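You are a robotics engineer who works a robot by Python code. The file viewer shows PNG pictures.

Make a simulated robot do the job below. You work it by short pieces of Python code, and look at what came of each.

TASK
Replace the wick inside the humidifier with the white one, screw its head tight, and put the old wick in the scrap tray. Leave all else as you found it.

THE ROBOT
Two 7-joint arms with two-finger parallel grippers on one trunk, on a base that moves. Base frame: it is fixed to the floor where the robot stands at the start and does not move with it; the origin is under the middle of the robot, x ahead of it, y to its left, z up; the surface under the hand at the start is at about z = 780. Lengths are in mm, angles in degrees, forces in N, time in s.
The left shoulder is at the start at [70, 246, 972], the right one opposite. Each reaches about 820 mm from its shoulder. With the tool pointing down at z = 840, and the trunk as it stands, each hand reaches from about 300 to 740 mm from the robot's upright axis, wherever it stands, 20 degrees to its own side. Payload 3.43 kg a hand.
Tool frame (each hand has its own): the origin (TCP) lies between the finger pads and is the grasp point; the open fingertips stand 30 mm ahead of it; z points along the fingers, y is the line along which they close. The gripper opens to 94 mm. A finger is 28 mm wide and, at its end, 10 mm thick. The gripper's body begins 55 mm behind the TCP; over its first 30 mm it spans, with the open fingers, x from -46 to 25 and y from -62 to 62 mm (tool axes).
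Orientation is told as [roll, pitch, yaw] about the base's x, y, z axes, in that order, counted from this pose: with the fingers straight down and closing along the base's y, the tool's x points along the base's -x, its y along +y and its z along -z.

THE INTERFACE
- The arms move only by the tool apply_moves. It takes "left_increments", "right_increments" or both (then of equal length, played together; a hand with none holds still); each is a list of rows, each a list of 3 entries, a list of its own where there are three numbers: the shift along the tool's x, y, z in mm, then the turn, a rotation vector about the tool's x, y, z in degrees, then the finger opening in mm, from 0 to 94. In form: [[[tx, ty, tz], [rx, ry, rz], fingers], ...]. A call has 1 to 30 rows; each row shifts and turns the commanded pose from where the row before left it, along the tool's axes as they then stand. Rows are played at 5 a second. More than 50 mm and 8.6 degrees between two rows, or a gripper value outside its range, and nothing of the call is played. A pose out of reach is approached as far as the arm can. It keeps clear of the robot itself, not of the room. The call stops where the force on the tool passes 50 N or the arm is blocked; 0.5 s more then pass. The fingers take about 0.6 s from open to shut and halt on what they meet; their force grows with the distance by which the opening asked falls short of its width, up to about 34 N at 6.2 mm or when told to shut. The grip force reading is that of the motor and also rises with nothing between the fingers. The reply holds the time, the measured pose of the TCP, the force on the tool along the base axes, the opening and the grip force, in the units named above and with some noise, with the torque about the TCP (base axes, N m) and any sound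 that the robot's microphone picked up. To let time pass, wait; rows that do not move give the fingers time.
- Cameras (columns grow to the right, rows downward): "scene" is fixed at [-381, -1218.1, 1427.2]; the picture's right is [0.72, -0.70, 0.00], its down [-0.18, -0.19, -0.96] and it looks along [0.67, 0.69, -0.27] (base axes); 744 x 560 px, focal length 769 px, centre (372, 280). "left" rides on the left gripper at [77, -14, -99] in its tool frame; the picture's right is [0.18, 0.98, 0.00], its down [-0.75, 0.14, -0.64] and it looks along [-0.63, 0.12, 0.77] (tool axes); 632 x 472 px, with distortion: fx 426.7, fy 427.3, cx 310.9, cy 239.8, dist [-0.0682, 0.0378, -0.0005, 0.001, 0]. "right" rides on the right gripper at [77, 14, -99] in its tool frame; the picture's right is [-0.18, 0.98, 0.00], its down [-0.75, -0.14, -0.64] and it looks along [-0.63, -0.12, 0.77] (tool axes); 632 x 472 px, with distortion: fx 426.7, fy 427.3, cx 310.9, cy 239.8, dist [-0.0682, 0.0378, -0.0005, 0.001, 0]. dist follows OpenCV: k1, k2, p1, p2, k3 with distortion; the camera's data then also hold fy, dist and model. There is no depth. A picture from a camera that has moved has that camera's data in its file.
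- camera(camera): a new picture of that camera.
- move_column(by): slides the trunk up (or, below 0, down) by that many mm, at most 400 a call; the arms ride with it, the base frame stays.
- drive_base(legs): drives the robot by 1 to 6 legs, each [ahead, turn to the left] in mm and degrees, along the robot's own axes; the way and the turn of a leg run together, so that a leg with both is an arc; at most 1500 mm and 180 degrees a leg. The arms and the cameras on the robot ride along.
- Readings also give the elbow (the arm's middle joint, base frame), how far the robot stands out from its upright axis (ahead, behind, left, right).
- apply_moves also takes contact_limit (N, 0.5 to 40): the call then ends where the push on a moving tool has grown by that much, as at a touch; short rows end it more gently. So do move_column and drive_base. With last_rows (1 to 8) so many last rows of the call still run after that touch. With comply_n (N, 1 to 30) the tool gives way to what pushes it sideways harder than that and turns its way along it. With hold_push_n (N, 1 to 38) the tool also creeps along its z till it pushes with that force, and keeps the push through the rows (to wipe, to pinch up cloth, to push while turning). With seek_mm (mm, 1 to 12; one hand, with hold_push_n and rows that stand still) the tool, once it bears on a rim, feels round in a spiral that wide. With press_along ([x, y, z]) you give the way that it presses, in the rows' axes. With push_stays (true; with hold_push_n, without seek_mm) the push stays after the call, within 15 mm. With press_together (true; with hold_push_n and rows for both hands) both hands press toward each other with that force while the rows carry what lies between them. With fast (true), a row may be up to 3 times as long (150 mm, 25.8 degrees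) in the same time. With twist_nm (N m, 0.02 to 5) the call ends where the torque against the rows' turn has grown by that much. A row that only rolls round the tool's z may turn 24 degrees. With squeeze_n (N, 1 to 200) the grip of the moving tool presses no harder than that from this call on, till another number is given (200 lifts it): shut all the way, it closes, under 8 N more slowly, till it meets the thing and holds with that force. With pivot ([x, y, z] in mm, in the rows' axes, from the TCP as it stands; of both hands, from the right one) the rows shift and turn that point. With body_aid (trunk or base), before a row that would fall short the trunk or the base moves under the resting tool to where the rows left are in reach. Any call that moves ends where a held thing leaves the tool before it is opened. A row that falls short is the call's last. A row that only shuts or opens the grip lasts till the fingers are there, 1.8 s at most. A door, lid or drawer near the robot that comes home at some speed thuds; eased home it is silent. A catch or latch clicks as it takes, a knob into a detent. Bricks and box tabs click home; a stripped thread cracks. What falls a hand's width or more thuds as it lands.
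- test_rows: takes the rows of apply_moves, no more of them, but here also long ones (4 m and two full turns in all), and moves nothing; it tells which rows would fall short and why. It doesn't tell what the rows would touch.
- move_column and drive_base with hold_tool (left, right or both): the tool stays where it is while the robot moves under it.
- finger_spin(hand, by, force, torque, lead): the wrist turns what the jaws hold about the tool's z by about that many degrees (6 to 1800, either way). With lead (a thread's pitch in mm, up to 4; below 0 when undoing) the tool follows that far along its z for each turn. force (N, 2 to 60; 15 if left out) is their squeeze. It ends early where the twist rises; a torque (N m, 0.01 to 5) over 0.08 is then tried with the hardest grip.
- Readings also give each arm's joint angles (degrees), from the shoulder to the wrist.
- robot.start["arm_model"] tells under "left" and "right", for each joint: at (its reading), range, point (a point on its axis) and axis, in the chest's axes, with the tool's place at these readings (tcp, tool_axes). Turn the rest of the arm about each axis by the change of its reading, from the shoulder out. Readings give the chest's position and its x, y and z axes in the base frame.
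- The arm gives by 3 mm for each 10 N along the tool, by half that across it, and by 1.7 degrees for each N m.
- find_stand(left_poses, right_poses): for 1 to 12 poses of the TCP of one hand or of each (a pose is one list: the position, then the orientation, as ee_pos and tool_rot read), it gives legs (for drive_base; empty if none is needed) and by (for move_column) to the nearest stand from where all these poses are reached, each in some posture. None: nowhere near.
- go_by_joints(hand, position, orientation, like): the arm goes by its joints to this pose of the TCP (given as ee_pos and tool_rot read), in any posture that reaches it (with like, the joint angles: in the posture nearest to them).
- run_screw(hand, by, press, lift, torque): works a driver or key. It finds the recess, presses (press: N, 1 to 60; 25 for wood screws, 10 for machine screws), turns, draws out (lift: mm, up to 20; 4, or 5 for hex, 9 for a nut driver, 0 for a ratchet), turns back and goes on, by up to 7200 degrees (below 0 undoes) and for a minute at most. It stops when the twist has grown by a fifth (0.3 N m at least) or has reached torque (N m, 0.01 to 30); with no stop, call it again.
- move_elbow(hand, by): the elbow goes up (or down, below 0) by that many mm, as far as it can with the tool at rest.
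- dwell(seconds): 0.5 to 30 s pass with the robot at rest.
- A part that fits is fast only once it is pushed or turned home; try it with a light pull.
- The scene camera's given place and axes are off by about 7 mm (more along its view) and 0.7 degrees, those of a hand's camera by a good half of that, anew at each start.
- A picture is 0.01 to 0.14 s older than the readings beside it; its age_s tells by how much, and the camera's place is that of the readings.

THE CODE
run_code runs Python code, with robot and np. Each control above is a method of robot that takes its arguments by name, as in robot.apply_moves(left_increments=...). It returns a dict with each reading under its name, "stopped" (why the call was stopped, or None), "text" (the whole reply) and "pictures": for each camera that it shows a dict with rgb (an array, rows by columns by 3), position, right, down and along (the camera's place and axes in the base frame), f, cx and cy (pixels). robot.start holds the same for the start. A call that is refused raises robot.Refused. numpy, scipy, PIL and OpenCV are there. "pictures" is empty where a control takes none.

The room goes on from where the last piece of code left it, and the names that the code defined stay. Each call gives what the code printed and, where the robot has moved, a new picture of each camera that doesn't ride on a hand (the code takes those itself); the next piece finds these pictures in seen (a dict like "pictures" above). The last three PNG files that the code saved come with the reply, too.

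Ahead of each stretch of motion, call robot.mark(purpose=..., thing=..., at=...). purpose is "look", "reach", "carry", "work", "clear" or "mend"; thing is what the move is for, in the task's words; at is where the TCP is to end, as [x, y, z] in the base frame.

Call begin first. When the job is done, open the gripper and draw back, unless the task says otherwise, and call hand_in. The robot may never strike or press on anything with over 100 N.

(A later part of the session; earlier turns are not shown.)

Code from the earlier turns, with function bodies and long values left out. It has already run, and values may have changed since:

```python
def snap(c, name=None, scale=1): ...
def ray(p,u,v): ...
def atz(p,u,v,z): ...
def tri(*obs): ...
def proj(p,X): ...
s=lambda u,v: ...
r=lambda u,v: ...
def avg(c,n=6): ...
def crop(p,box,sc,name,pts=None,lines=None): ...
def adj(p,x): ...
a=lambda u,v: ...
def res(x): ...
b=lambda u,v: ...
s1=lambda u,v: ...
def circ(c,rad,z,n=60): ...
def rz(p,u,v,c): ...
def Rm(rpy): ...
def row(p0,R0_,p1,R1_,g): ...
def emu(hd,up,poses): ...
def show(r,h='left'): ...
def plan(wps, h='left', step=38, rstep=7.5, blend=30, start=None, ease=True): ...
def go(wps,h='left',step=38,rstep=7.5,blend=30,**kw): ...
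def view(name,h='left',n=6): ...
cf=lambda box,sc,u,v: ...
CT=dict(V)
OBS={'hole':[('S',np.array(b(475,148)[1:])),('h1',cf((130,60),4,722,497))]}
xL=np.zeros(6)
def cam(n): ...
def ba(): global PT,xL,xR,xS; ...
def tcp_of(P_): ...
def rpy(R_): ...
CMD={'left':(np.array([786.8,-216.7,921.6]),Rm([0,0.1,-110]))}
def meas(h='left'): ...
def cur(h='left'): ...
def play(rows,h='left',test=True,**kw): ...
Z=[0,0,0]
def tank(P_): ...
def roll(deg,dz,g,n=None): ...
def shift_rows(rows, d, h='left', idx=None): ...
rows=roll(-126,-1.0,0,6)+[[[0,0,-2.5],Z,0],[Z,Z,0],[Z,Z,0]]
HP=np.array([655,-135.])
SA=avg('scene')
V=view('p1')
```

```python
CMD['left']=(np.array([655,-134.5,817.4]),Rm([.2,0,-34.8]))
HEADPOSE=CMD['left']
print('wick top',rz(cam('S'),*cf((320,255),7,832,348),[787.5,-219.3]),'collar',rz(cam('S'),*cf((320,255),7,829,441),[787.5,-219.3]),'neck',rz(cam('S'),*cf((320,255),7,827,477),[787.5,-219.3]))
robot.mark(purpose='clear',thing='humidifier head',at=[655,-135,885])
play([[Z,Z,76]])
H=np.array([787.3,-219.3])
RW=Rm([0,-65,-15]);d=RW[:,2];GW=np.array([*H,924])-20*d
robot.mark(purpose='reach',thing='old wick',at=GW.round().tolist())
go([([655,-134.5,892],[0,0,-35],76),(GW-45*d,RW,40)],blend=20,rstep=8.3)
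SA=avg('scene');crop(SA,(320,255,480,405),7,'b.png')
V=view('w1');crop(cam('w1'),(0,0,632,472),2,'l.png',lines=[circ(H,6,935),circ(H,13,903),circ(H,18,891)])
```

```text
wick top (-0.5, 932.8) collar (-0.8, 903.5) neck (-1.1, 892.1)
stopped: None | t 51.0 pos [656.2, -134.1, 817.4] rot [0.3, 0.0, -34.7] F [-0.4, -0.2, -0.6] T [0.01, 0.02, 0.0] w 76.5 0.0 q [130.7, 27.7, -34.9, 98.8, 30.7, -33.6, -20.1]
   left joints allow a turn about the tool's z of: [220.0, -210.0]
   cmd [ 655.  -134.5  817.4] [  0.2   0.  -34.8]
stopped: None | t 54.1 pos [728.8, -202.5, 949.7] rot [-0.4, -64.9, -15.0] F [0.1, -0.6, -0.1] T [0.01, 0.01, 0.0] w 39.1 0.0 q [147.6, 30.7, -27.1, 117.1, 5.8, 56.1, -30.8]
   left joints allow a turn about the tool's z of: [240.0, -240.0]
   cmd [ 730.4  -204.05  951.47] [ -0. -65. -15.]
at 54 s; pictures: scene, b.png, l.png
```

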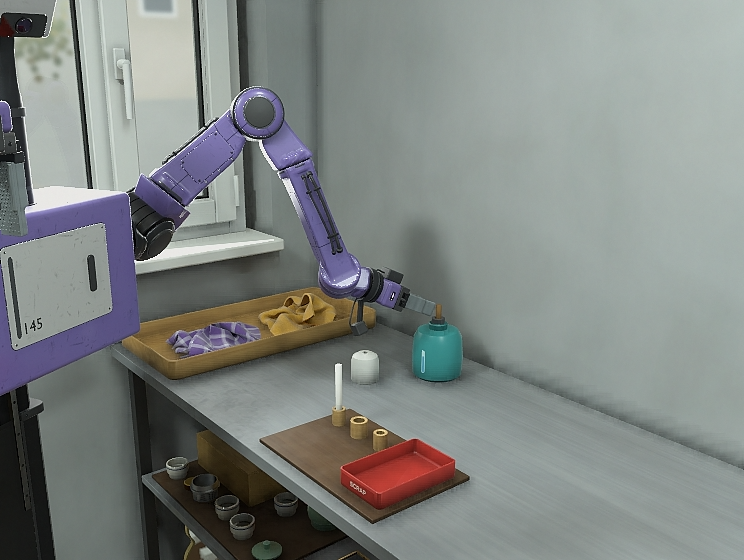

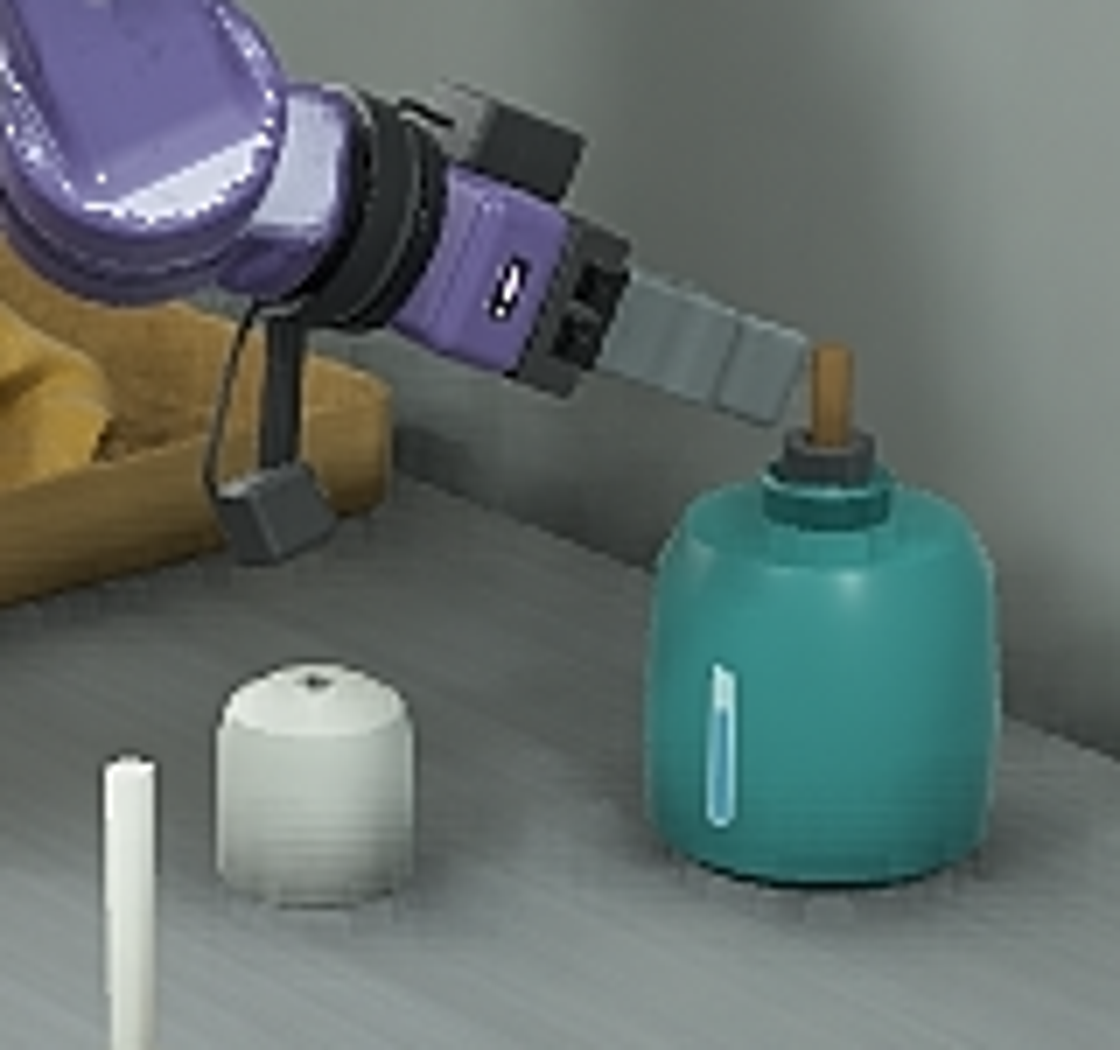

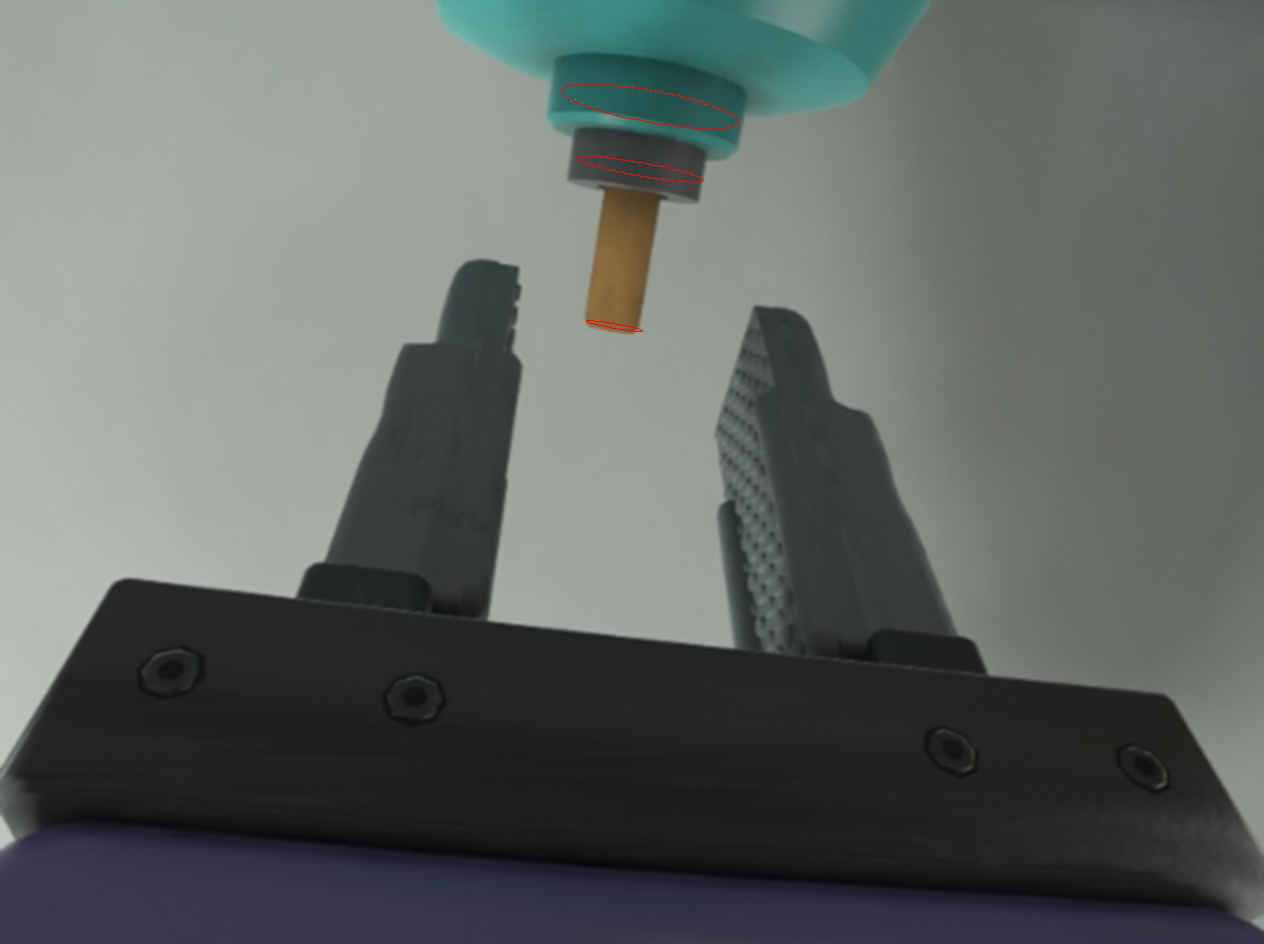

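```python
def camat(P_,pose):
    c=adj(CT,xL);p,R_=pose;q=dict(P_)
    q['position']=p+R_@c['position']
    for k in('right','down','along'):q[k]=R_@c[k]
    return q
print(tcp_of(V)[0],rpy(tcp_of(V)[1]),meas()[0],cur()[0])
CMD['left']=((tcp_of(V)[0]+meas()[0]+cur()[0])/3,Rm([-.2,-64.95,-15]))
c=camat(V,cur())
for n,uv in dict(top=(611,327),tl=(585,322),tr=(638,331),col=(633,191),cl=(568,180),cr=(699,202),nl=(548,117),nr=(738,148),hl=(597,185),hr=(668,197)).items(): print(n,rz(c,*cf((0,0),2,*uv),H))
print(tri((c,*cf((0,0),2,611,327)),(cam('S'),*cf((320,255),7,832,348))),tri((c,*cf((0,0),2,633,191)),(cam('S'),*cf((320,255),7,829,441))))
crop(V,(260,10,390,180),7,'a.png')
```

```text
[ 730.48 -203.63  949.87] [ -0.36 -64.9  -14.86] [ 728.8 -202.5  949.7] [ 730.4  -204.05  951.47]
top (0.5, 935.9)
tl (6.1, 935.8)
tr (-5.3, 935.8)
col (0.6, 907.9)
cl (14.0, 908.0)
cr (-13.2, 907.8)
nl (19.8, 896.8)
nr (-18.9, 896.2)
hl (8.1, 907.9)
hr (-6.7, 907.8)
(array([ 785.3, -220. ,  934.7]), [1.2, 1.2]) (array([ 784.9, -220.1,  906.3]), [1.9, 1.9])
at 54 s; pictures: a.png
```

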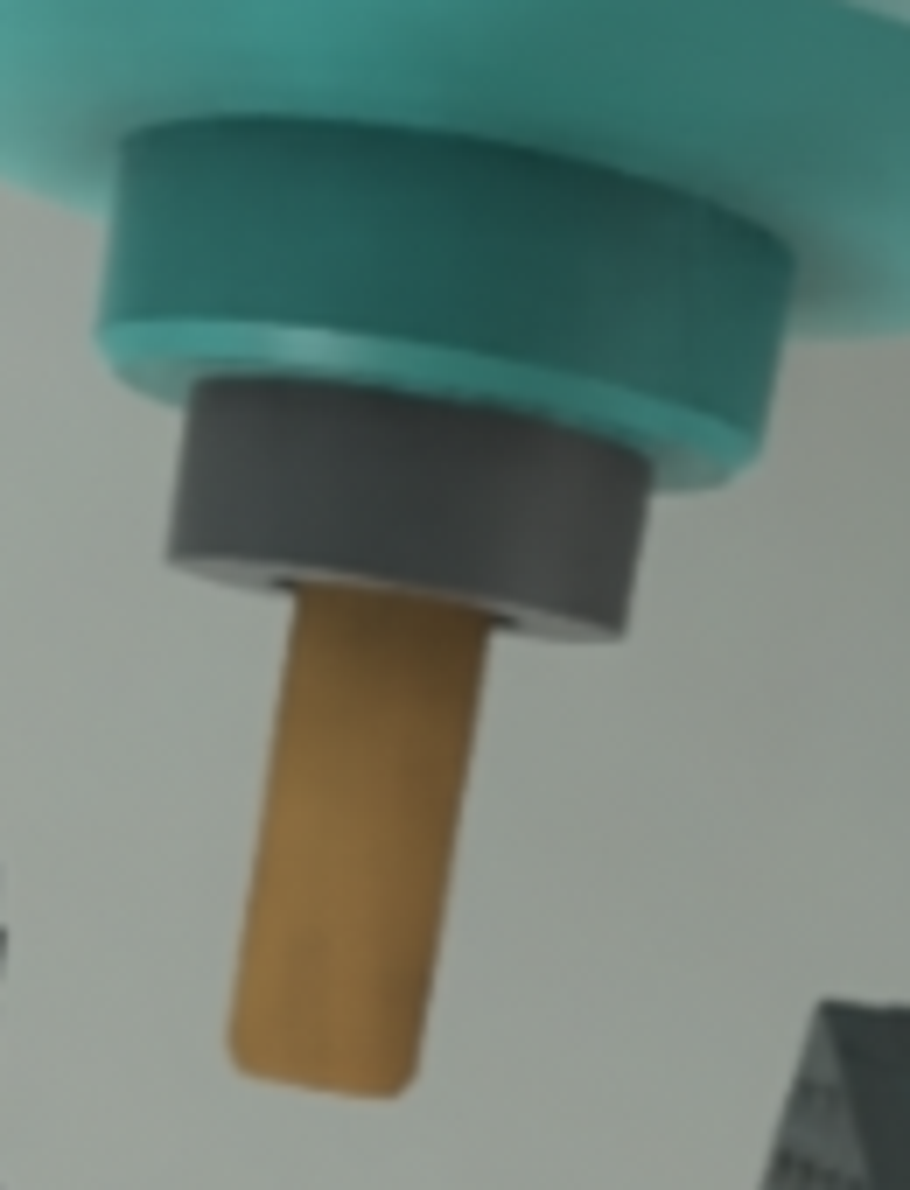

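```python
H=np.array([786.7,-219.6])
GW=np.array([*H,928])-19*d
go([(GW,RW,24)],step=18)
play([[Z,Z,0]],squeeze_n=15)
V=view('w2');crop(V,(0,0,632,472),2,'a.png')
robot.mark(purpose='carry',thing='old wick',at=[450,-478,820])
go([(GW+[0,0,45],RW,0)],step=15,contact_limit=4)
SA=avg('scene');crop(SA,(340,235,480,395),7,'b.png');print(tank(SA))
V=view('w3');crop(V,(0,0,632,472),2,'l.png')
```

```text
stopped: None | t 55.5 pos [770.2, -216.0, 937.1] rot [-0.3, -65.0, -15.0] F [-0.1, 0.4, -0.1] T [0.01, 0.03, -0.02] w 23.9 0.0 q [142.0, 34.3, -25.1, 107.0, 7.1, 51.1, -31.0]
   left joints allow a turn about the tool's z of: [260.0, -250.0]
   cmd [ 770.07 -215.14  936.03] [ -0. -65. -15.]
stopped: None | t 56.6 pos [769.9, -215.8, 936.8] rot [-0.1, -64.9, -14.8] F [-0.5, -0.1, 0.5] T [-0.04, 0.02, 0.03] w 10.9 14.9 q [141.9, 34.1, -25.0, 107.0, 7.5, 51.2, -31.0]
   left joints allow a turn about the tool's z of: [260.0, -250.0]
   cmd [ 770.07 -215.14  936.03] [ -0. -65. -15.]
stopped: None | t 58.8 pos [770.9, -214.7, 983.0] rot [-0.2, -64.9, -14.7] F [0.5, -0.6, 0.8] T [0.01, -0.02, 0.03] w 10.9 15.9 q [149.7, 30.7, -28.3, 109.4, 12.5, 46.0, -33.7]
   left joints allow a turn about the tool's z of: [350.0, -240.0]
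   cmd [ 770.07 -215.14  981.03] [ -0. -65. -15.]
{'c': np.float64(436.56), 'u': np.float64(423.16), 'ang': -32.0}
at 59 s; pictures: scene, a.png, b.png, l.png
```

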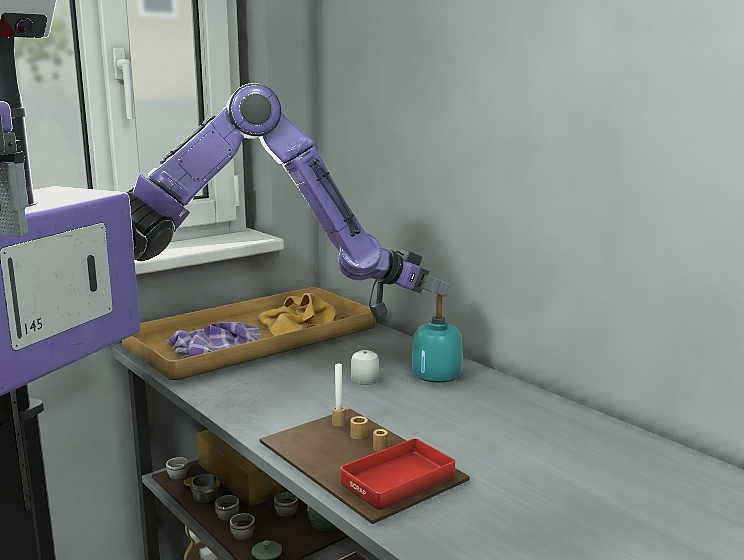

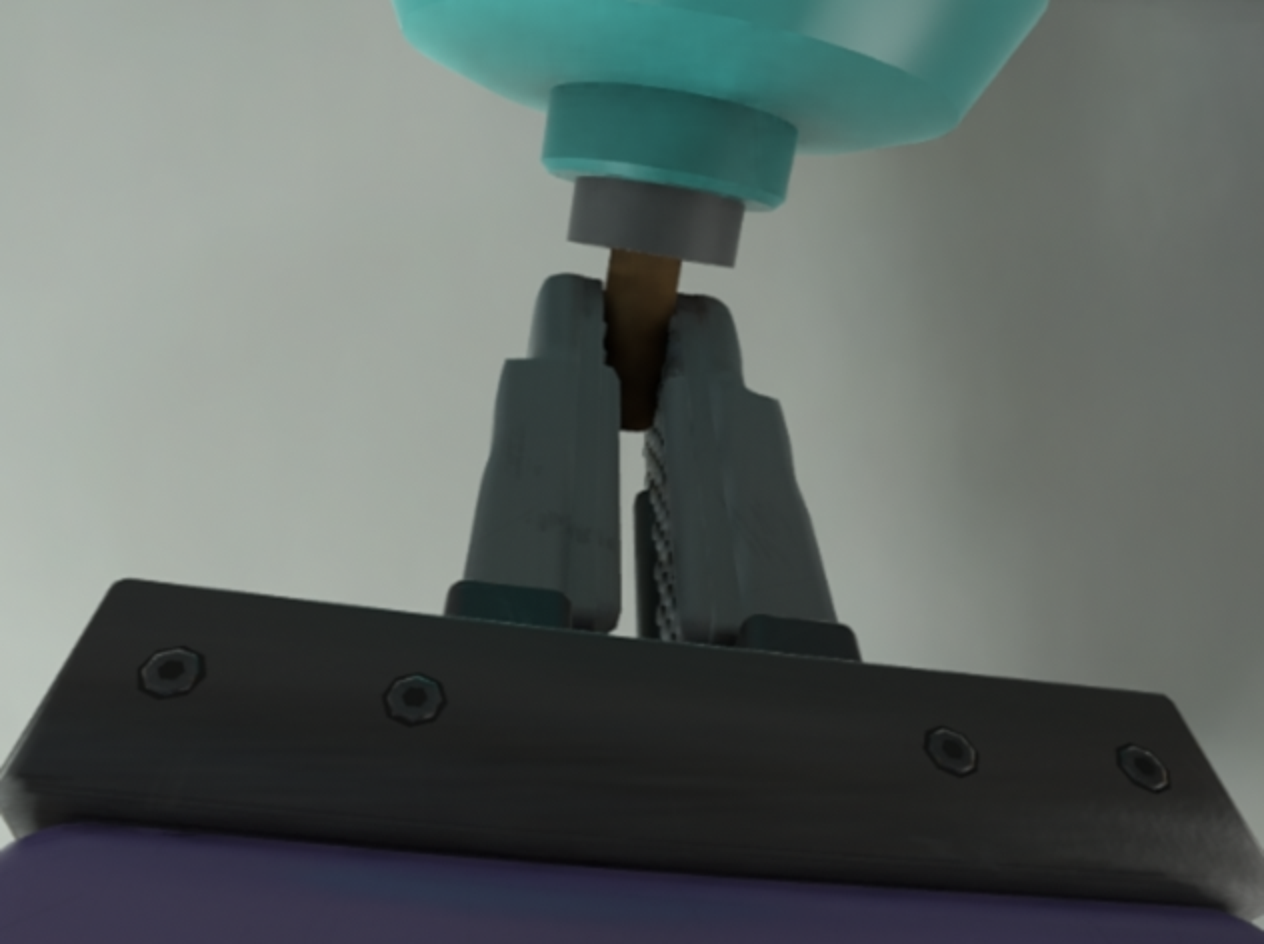

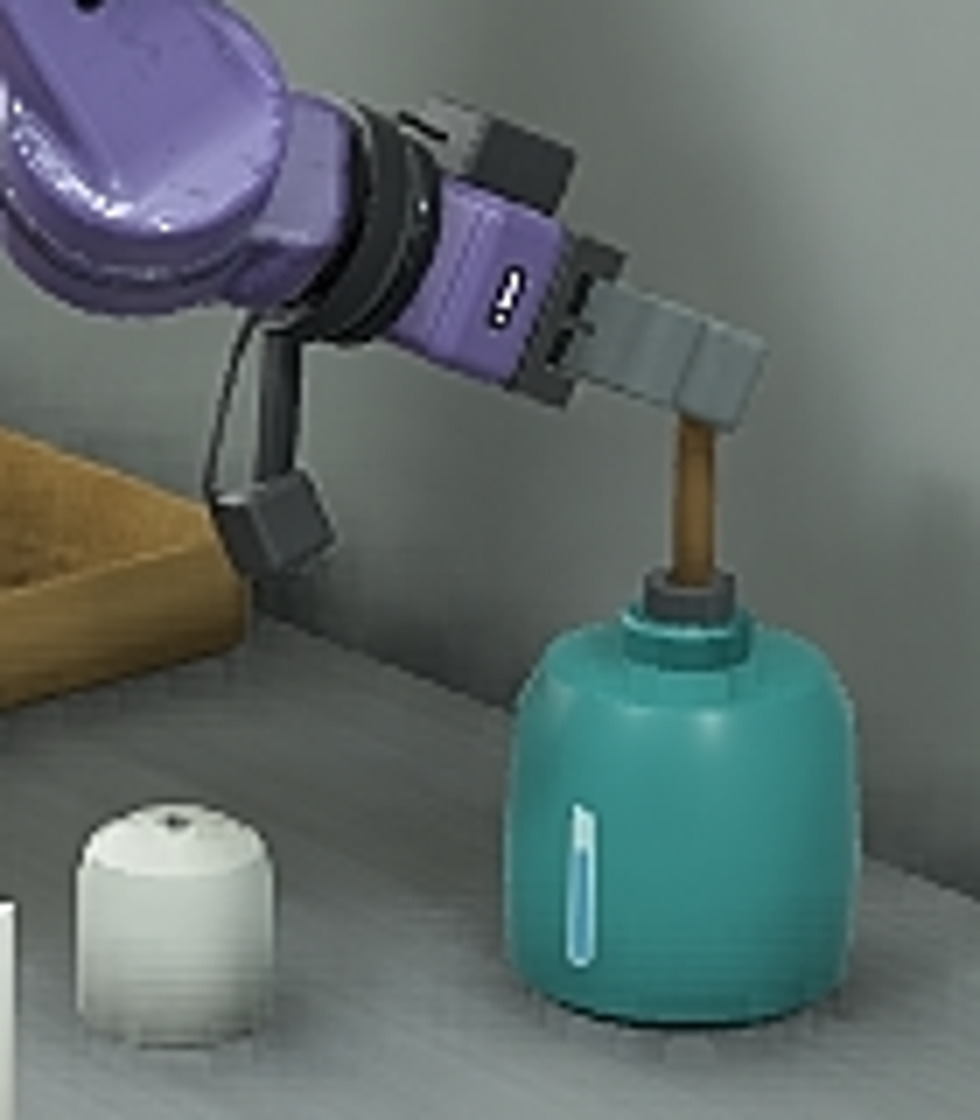

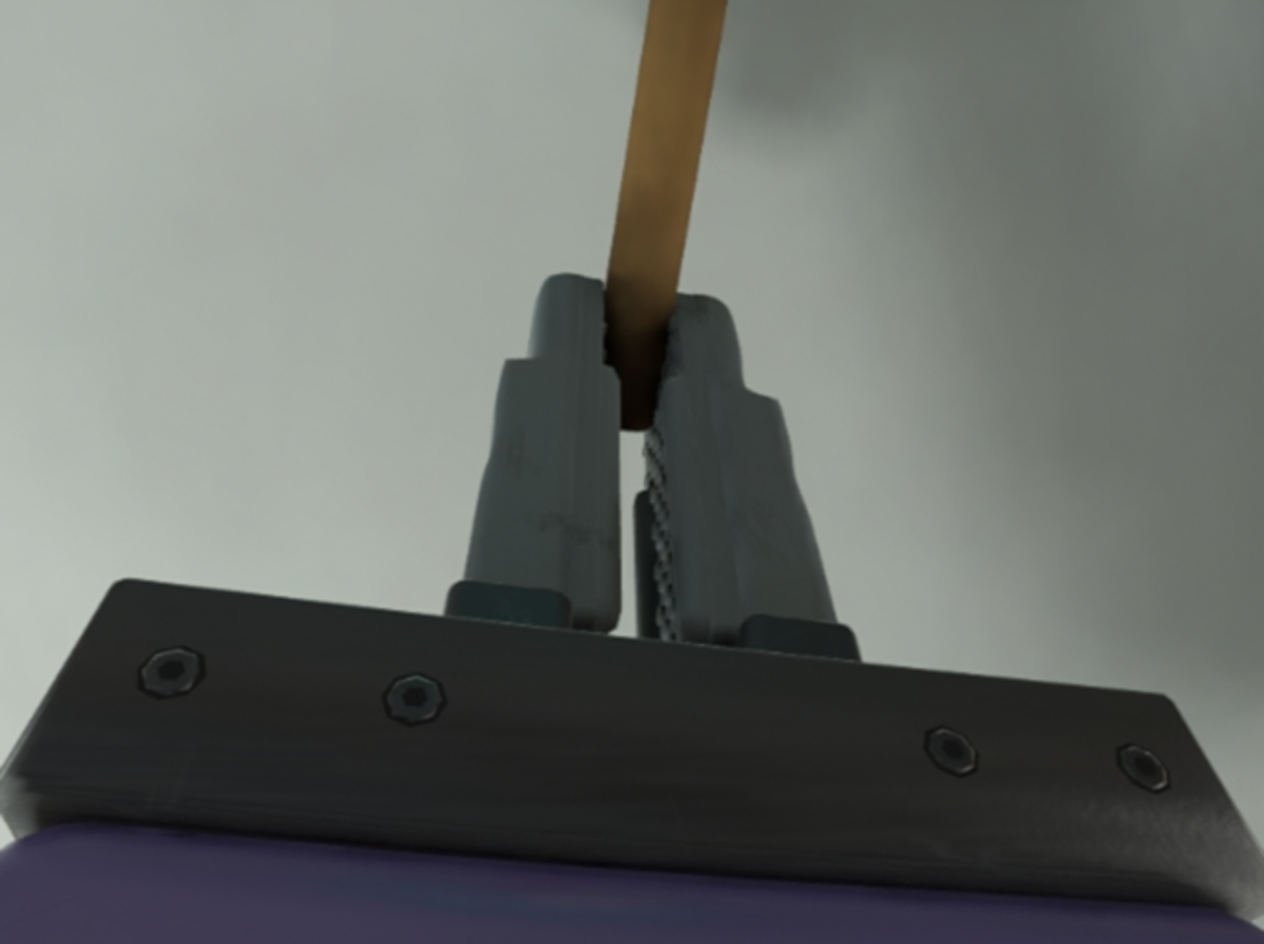

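```python
go([(GW+[0,0,112],RW,0)],step=22)
SA=avg('scene');crop(SA,(340,215,480,395),6,'b.png');print(tank(SA))
```

```text
stopped: None | t 60.2 pos [768.7, -216.0, 1048.3] rot [0.0, -65.0, -14.8] F [1.1, 0.7, -0.3] T [0.0, 0.04, 0.02] w 10.9 15.5 q [158.2, 23.0, -32.2, 111.6, 21.7, 36.9, -36.3]
   left joints allow a turn about the tool's z of: [340.0, -230.0]
   cmd [ 770.07 -215.14 1048.03] [ -0. -65. -15.]
{'c': np.float64(436.54), 'u': np.float64(423.14), 'ang': -32.0}
at 60 s; pictures: scene, b.png
```

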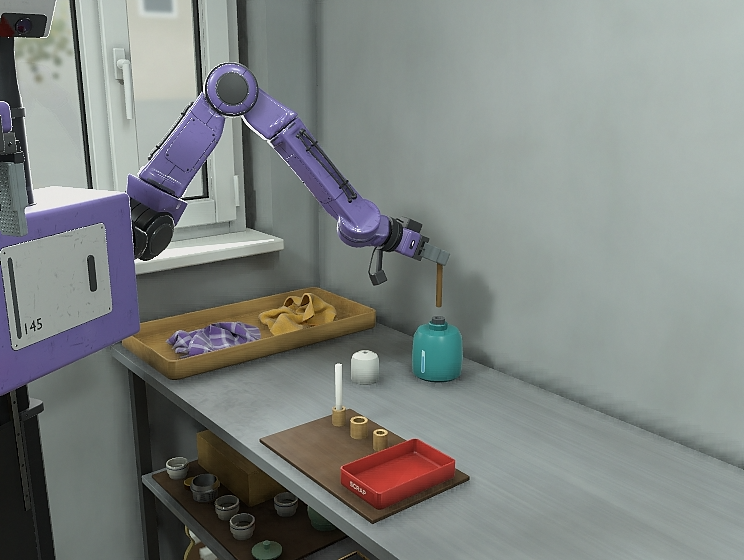

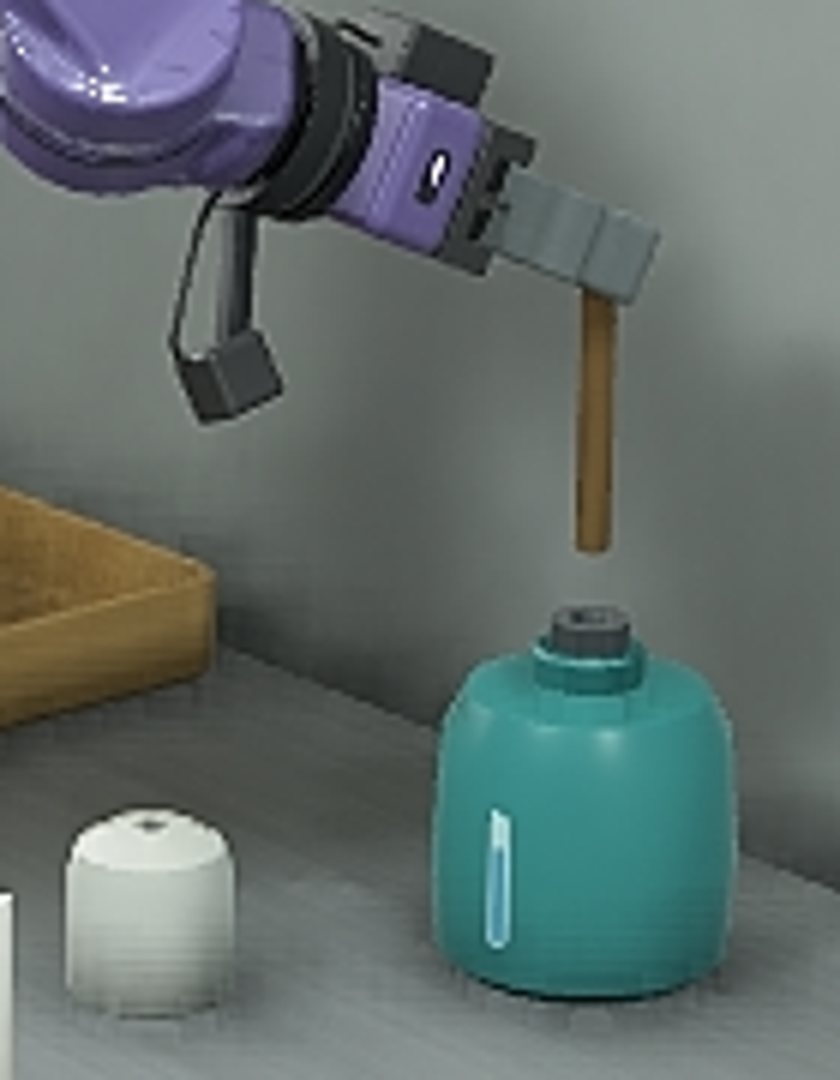

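```python
RT=Rm([0,23,-6.5]);u=np.array([np.cos(np.radians(-6.5)),np.sin(np.radians(-6.5)),0])
TC=np.mean([PT['t%d'%i] for i in(1,2,3,4)],0);GT=np.array([*TC[:2],809])+46*u-19*RT[:,2];print(TC,GT)
robot.mark(purpose='carry',thing='old wick',at=GT.round().tolist())
go([([730,-250,1046],[0,-54,-14],0),(GT+[25,15,85],[0,17,-7],0),(GT+[0,0,30],RT,0)],blend=45)
SA=avg('scene');crop(SA,(300,340,500,530),5,'b.png')
V=view('t1');crop(cam('t1'),(0,0,632,472),2,'l.png',pts=[PT[k] for k in ('t1','t2','t3','t4','C')])
```

```text
[ 403.9  -470.85  812.29] [ 456.98 -476.9   826.49]
stopped: None | t 64.4 pos [457.8, -478.8, 856.8] rot [0.0, 22.9, -6.3] F [-0.4, -0.7, -0.9] T [-0.03, 0.01, -0.06] w 10.9 15.4 q [105.1, 4.8, -4.0, 48.0, 47.2, -85.5, 70.6]
   left joints allow a turn about the tool's z of: [260.0, -100.0]
   cmd [ 456.98 -476.9   856.49] [-0.  23.  -6.5]
at 64 s; pictures: scene, b.png, l.png
```

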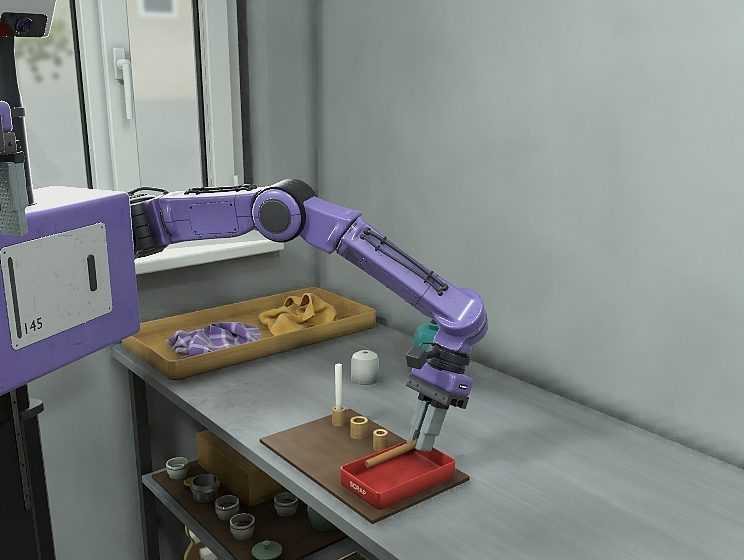

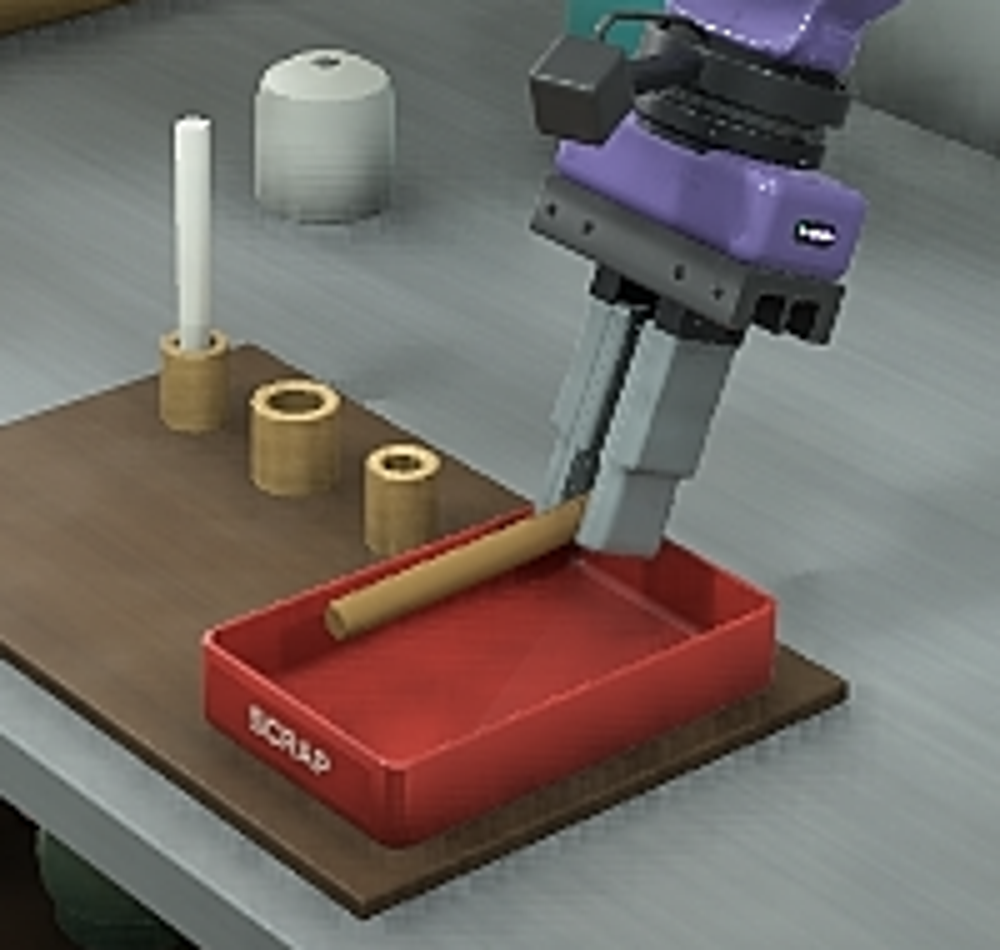

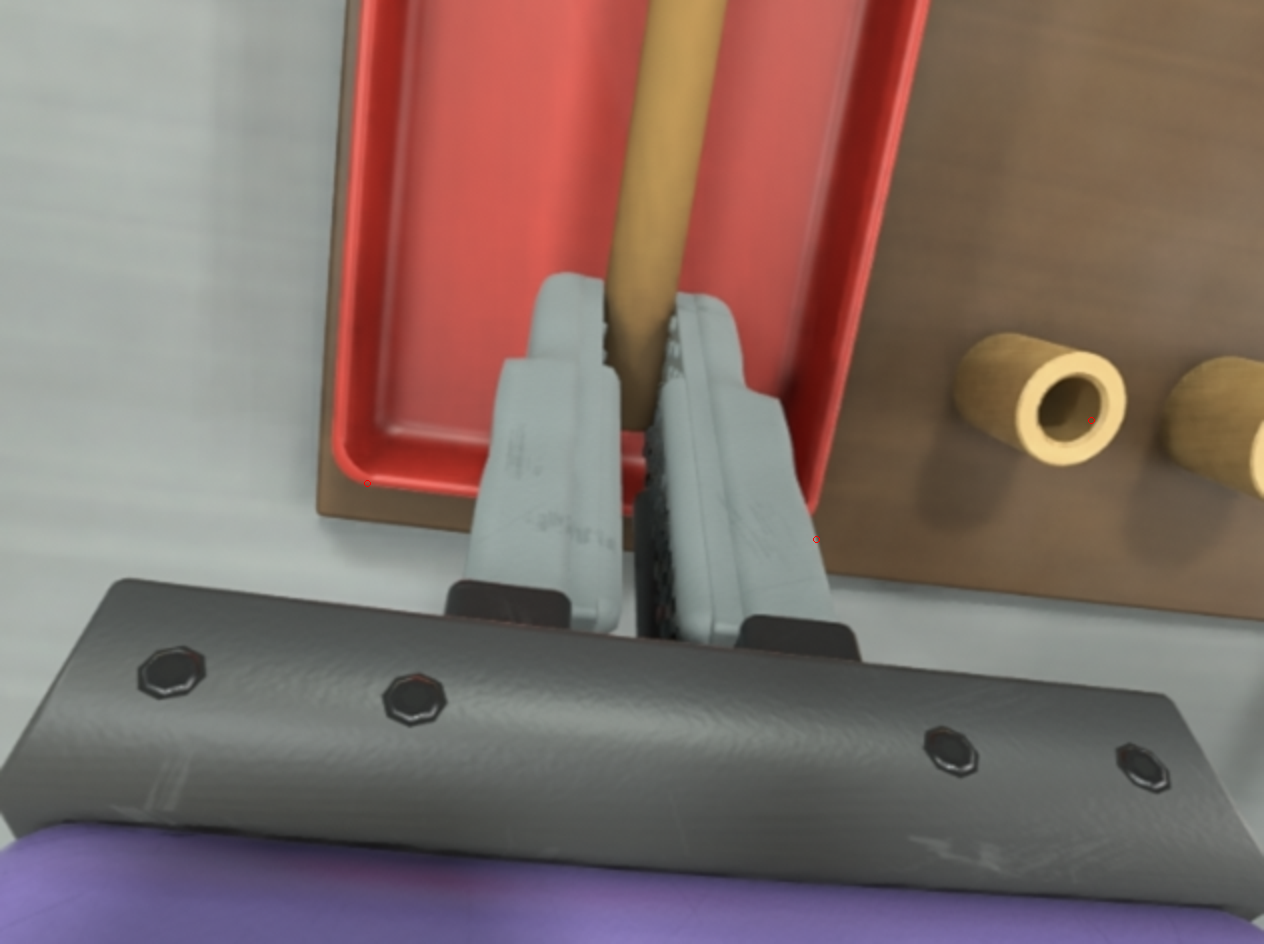

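```python
OBS['C'].append(('t1',cf((0,0),2,1070,408)))
ba()
RT2=Rm([0,20,-6.5])
go([(GT+[-3,-2,-1],RT2,0)],step=8,contact_limit=3)
robot.mark(purpose='clear',thing='old wick',at=(GT+[5,0,60]).round().tolist())
play([[Z,Z,28]])
SA=avg('scene');crop(SA,(300,340,500,530),5,'b.png')
V=view('t2');crop(cam('t2'),(0,0,632,472),2,'l.png',pts=[PT[k] for k in ('t1','t2','t3','t4','C')])
```

```text
cost 18.553366905587158 xS [ 1.33  3.33 -6.39 -0.55  0.15  0.09] xL [-0.61 -0.82 -0.41 -0.15  0.1   0.11]
hole [ 786.27 -216.31  943.28] [('S', [-0.1, -0.0]), ('h1', [-0.2, 1.0]), ('h2', [-0.3, -0.5])]
wicktop [ 463.57 -265.43  904.77] [('S', [-0.2, 0.1]), ('R', [-0.1, 0.4])]
A [ 465.49 -264.3   817.07] [('S', [0.6, 0.2]), ('R', [0.8, -1.0])]
B [ 459.75 -323.37  817.32] [('S', [0.2, -0.1]), ('R', [0.1, -0.4])]
C [ 453.8  -383.79  816.94] [('S', [0.6, 0.2]), ('R', [-1.0, -0.5]), ('t1', [0.9, 0.1])]
corner [ 522.08 -231.41  787.18] [('S', [0.2, -0.0]), ('R', [0.2, -0.4])]
t1 [ 482.91 -436.54  813.69] [('S', [0.0, 0.2]), ('R', [0.2, 0.0])]
t2 [ 328.82 -417.87  813.58] [('S', [-1.5, 0.4]), ('R', [-1.3, 3.0])]
t3 [ 320.33 -513.83  813.59] [('S', [0.7, -0.4]), ('R', [0.5, -1.6])]
t4 [ 473.73 -529.89  813.62] [('S', [-0.0, 0.0]), ('R', [-0.0, 0.1])]
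stopped: None | t 66.2 pos [455.0, -479.2, 826.3] rot [0.2, 19.7, -6.4] F [-1.0, -1.1, -0.2] T [0.02, -0.01, -0.03] w 10.9 15.5 q [102.3, 3.0, -5.1, 47.7, 45.4, -80.0, 68.8]
   left joints allow a turn about the tool's z of: [260.0, -110.0]
   cmd [ 453.98 -478.9   825.49] [-0.  20.  -6.5]
stopped: None | t 66.7 pos [454.9, -479.5, 826.1] rot [0.2, 19.7, -6.4] F [0.6, -0.4, 0.3] T [0.01, 0.01, -0.01] w 27.7 0.1 q [102.2, 3.0, -5.1, 47.5, 45.4, -80.0, 68.9]
   left joints allow a turn about the tool's z of: [260.0, -110.0]
   cmd [ 453.98 -478.9   825.49] [-0.  20.  -6.5]
at 67 s; pictures: scene, b.png, l.png
```

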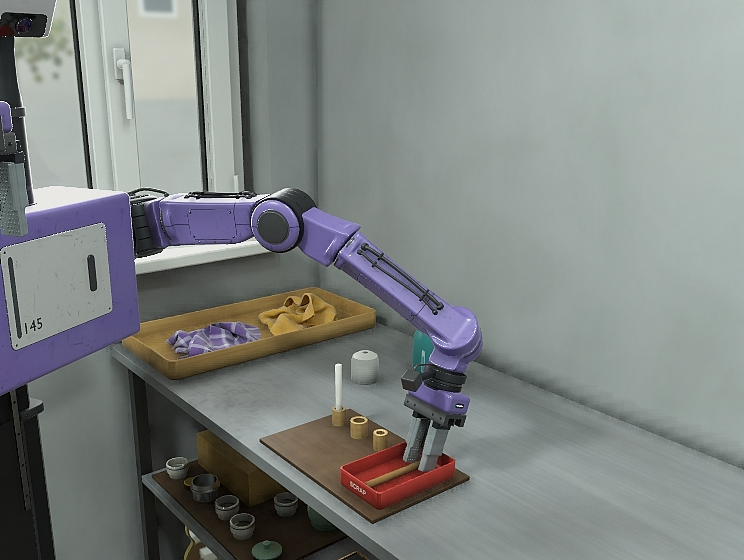

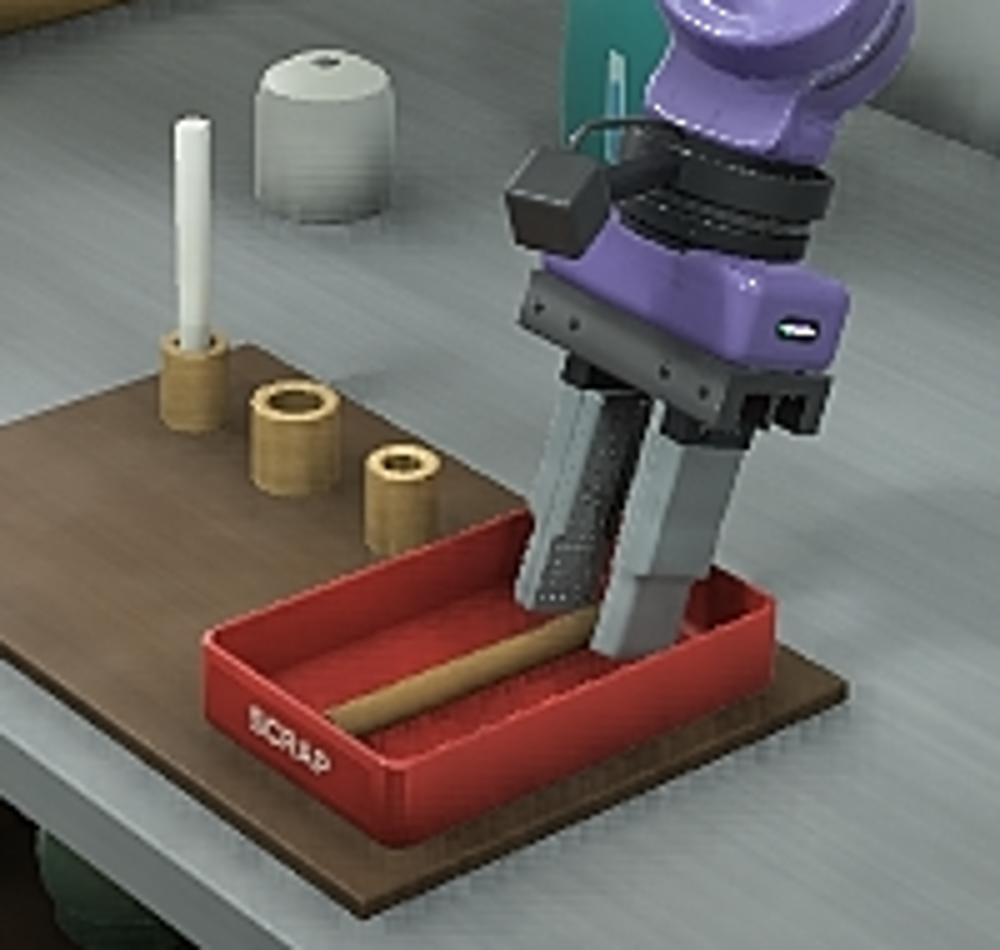

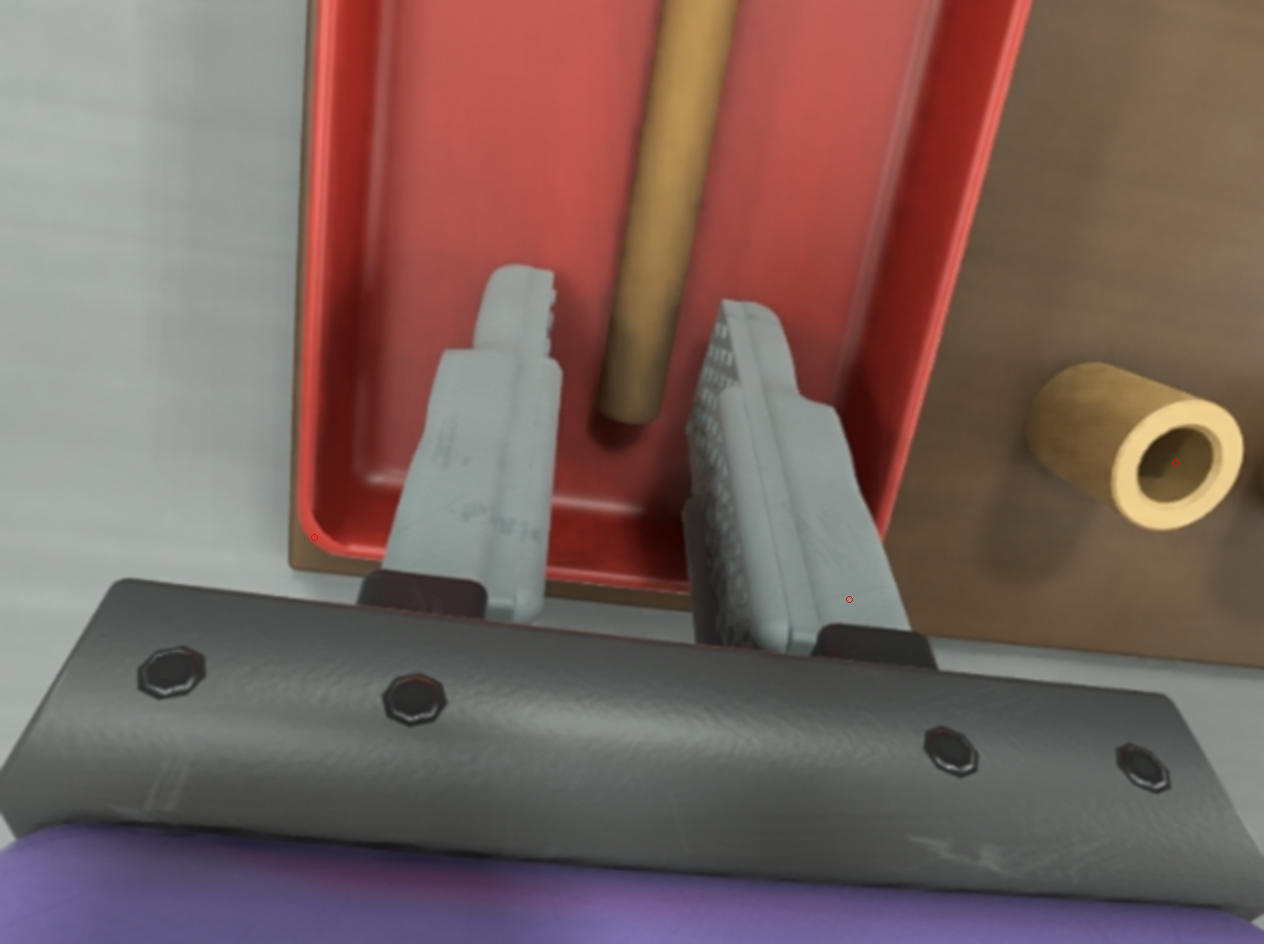

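```python
W=PT['wicktop'].copy()
robot.mark(purpose='reach',thing='white wick',at=[round(W[0]),round(W[1]),913])
CMD['left']=((cur()[0]+2*meas()[0])/3,Rm([.1,19.8,-6.4]))
go([([462,-470,885],[0,15,-9],30),([463,-325,955],[0,3,-36],36),([W[0],W[1],950],[0,0,-45],36)],blend=35)
SA=avg('scene');crop(SA,(280,280,400,440),7,'b.png')
V=view('n1');crop(cam('n1'),(0,0,632,472),2,'l.png',pts=[PT[k] for k in ('A','B','C','wicktop','corner')])
```

```text
stopped: None | t 69.1 pos [463.0, -266.6, 949.2] rot [-0.1, -0.1, -45.0] F [0.1, -0.2, 0.2] T [0.0, 0.04, 0.0] w 34.8 0.1 q [155.6, 0.2, -14.4, 121.1, 20.6, -41.2, 12.2]
   left joints allow a turn about the tool's z of: [260.0, -90.0]
   cmd [ 463.57 -265.43  950.  ] [  0.   0. -45.]
at 69 s; pictures: scene, b.png, l.png
```

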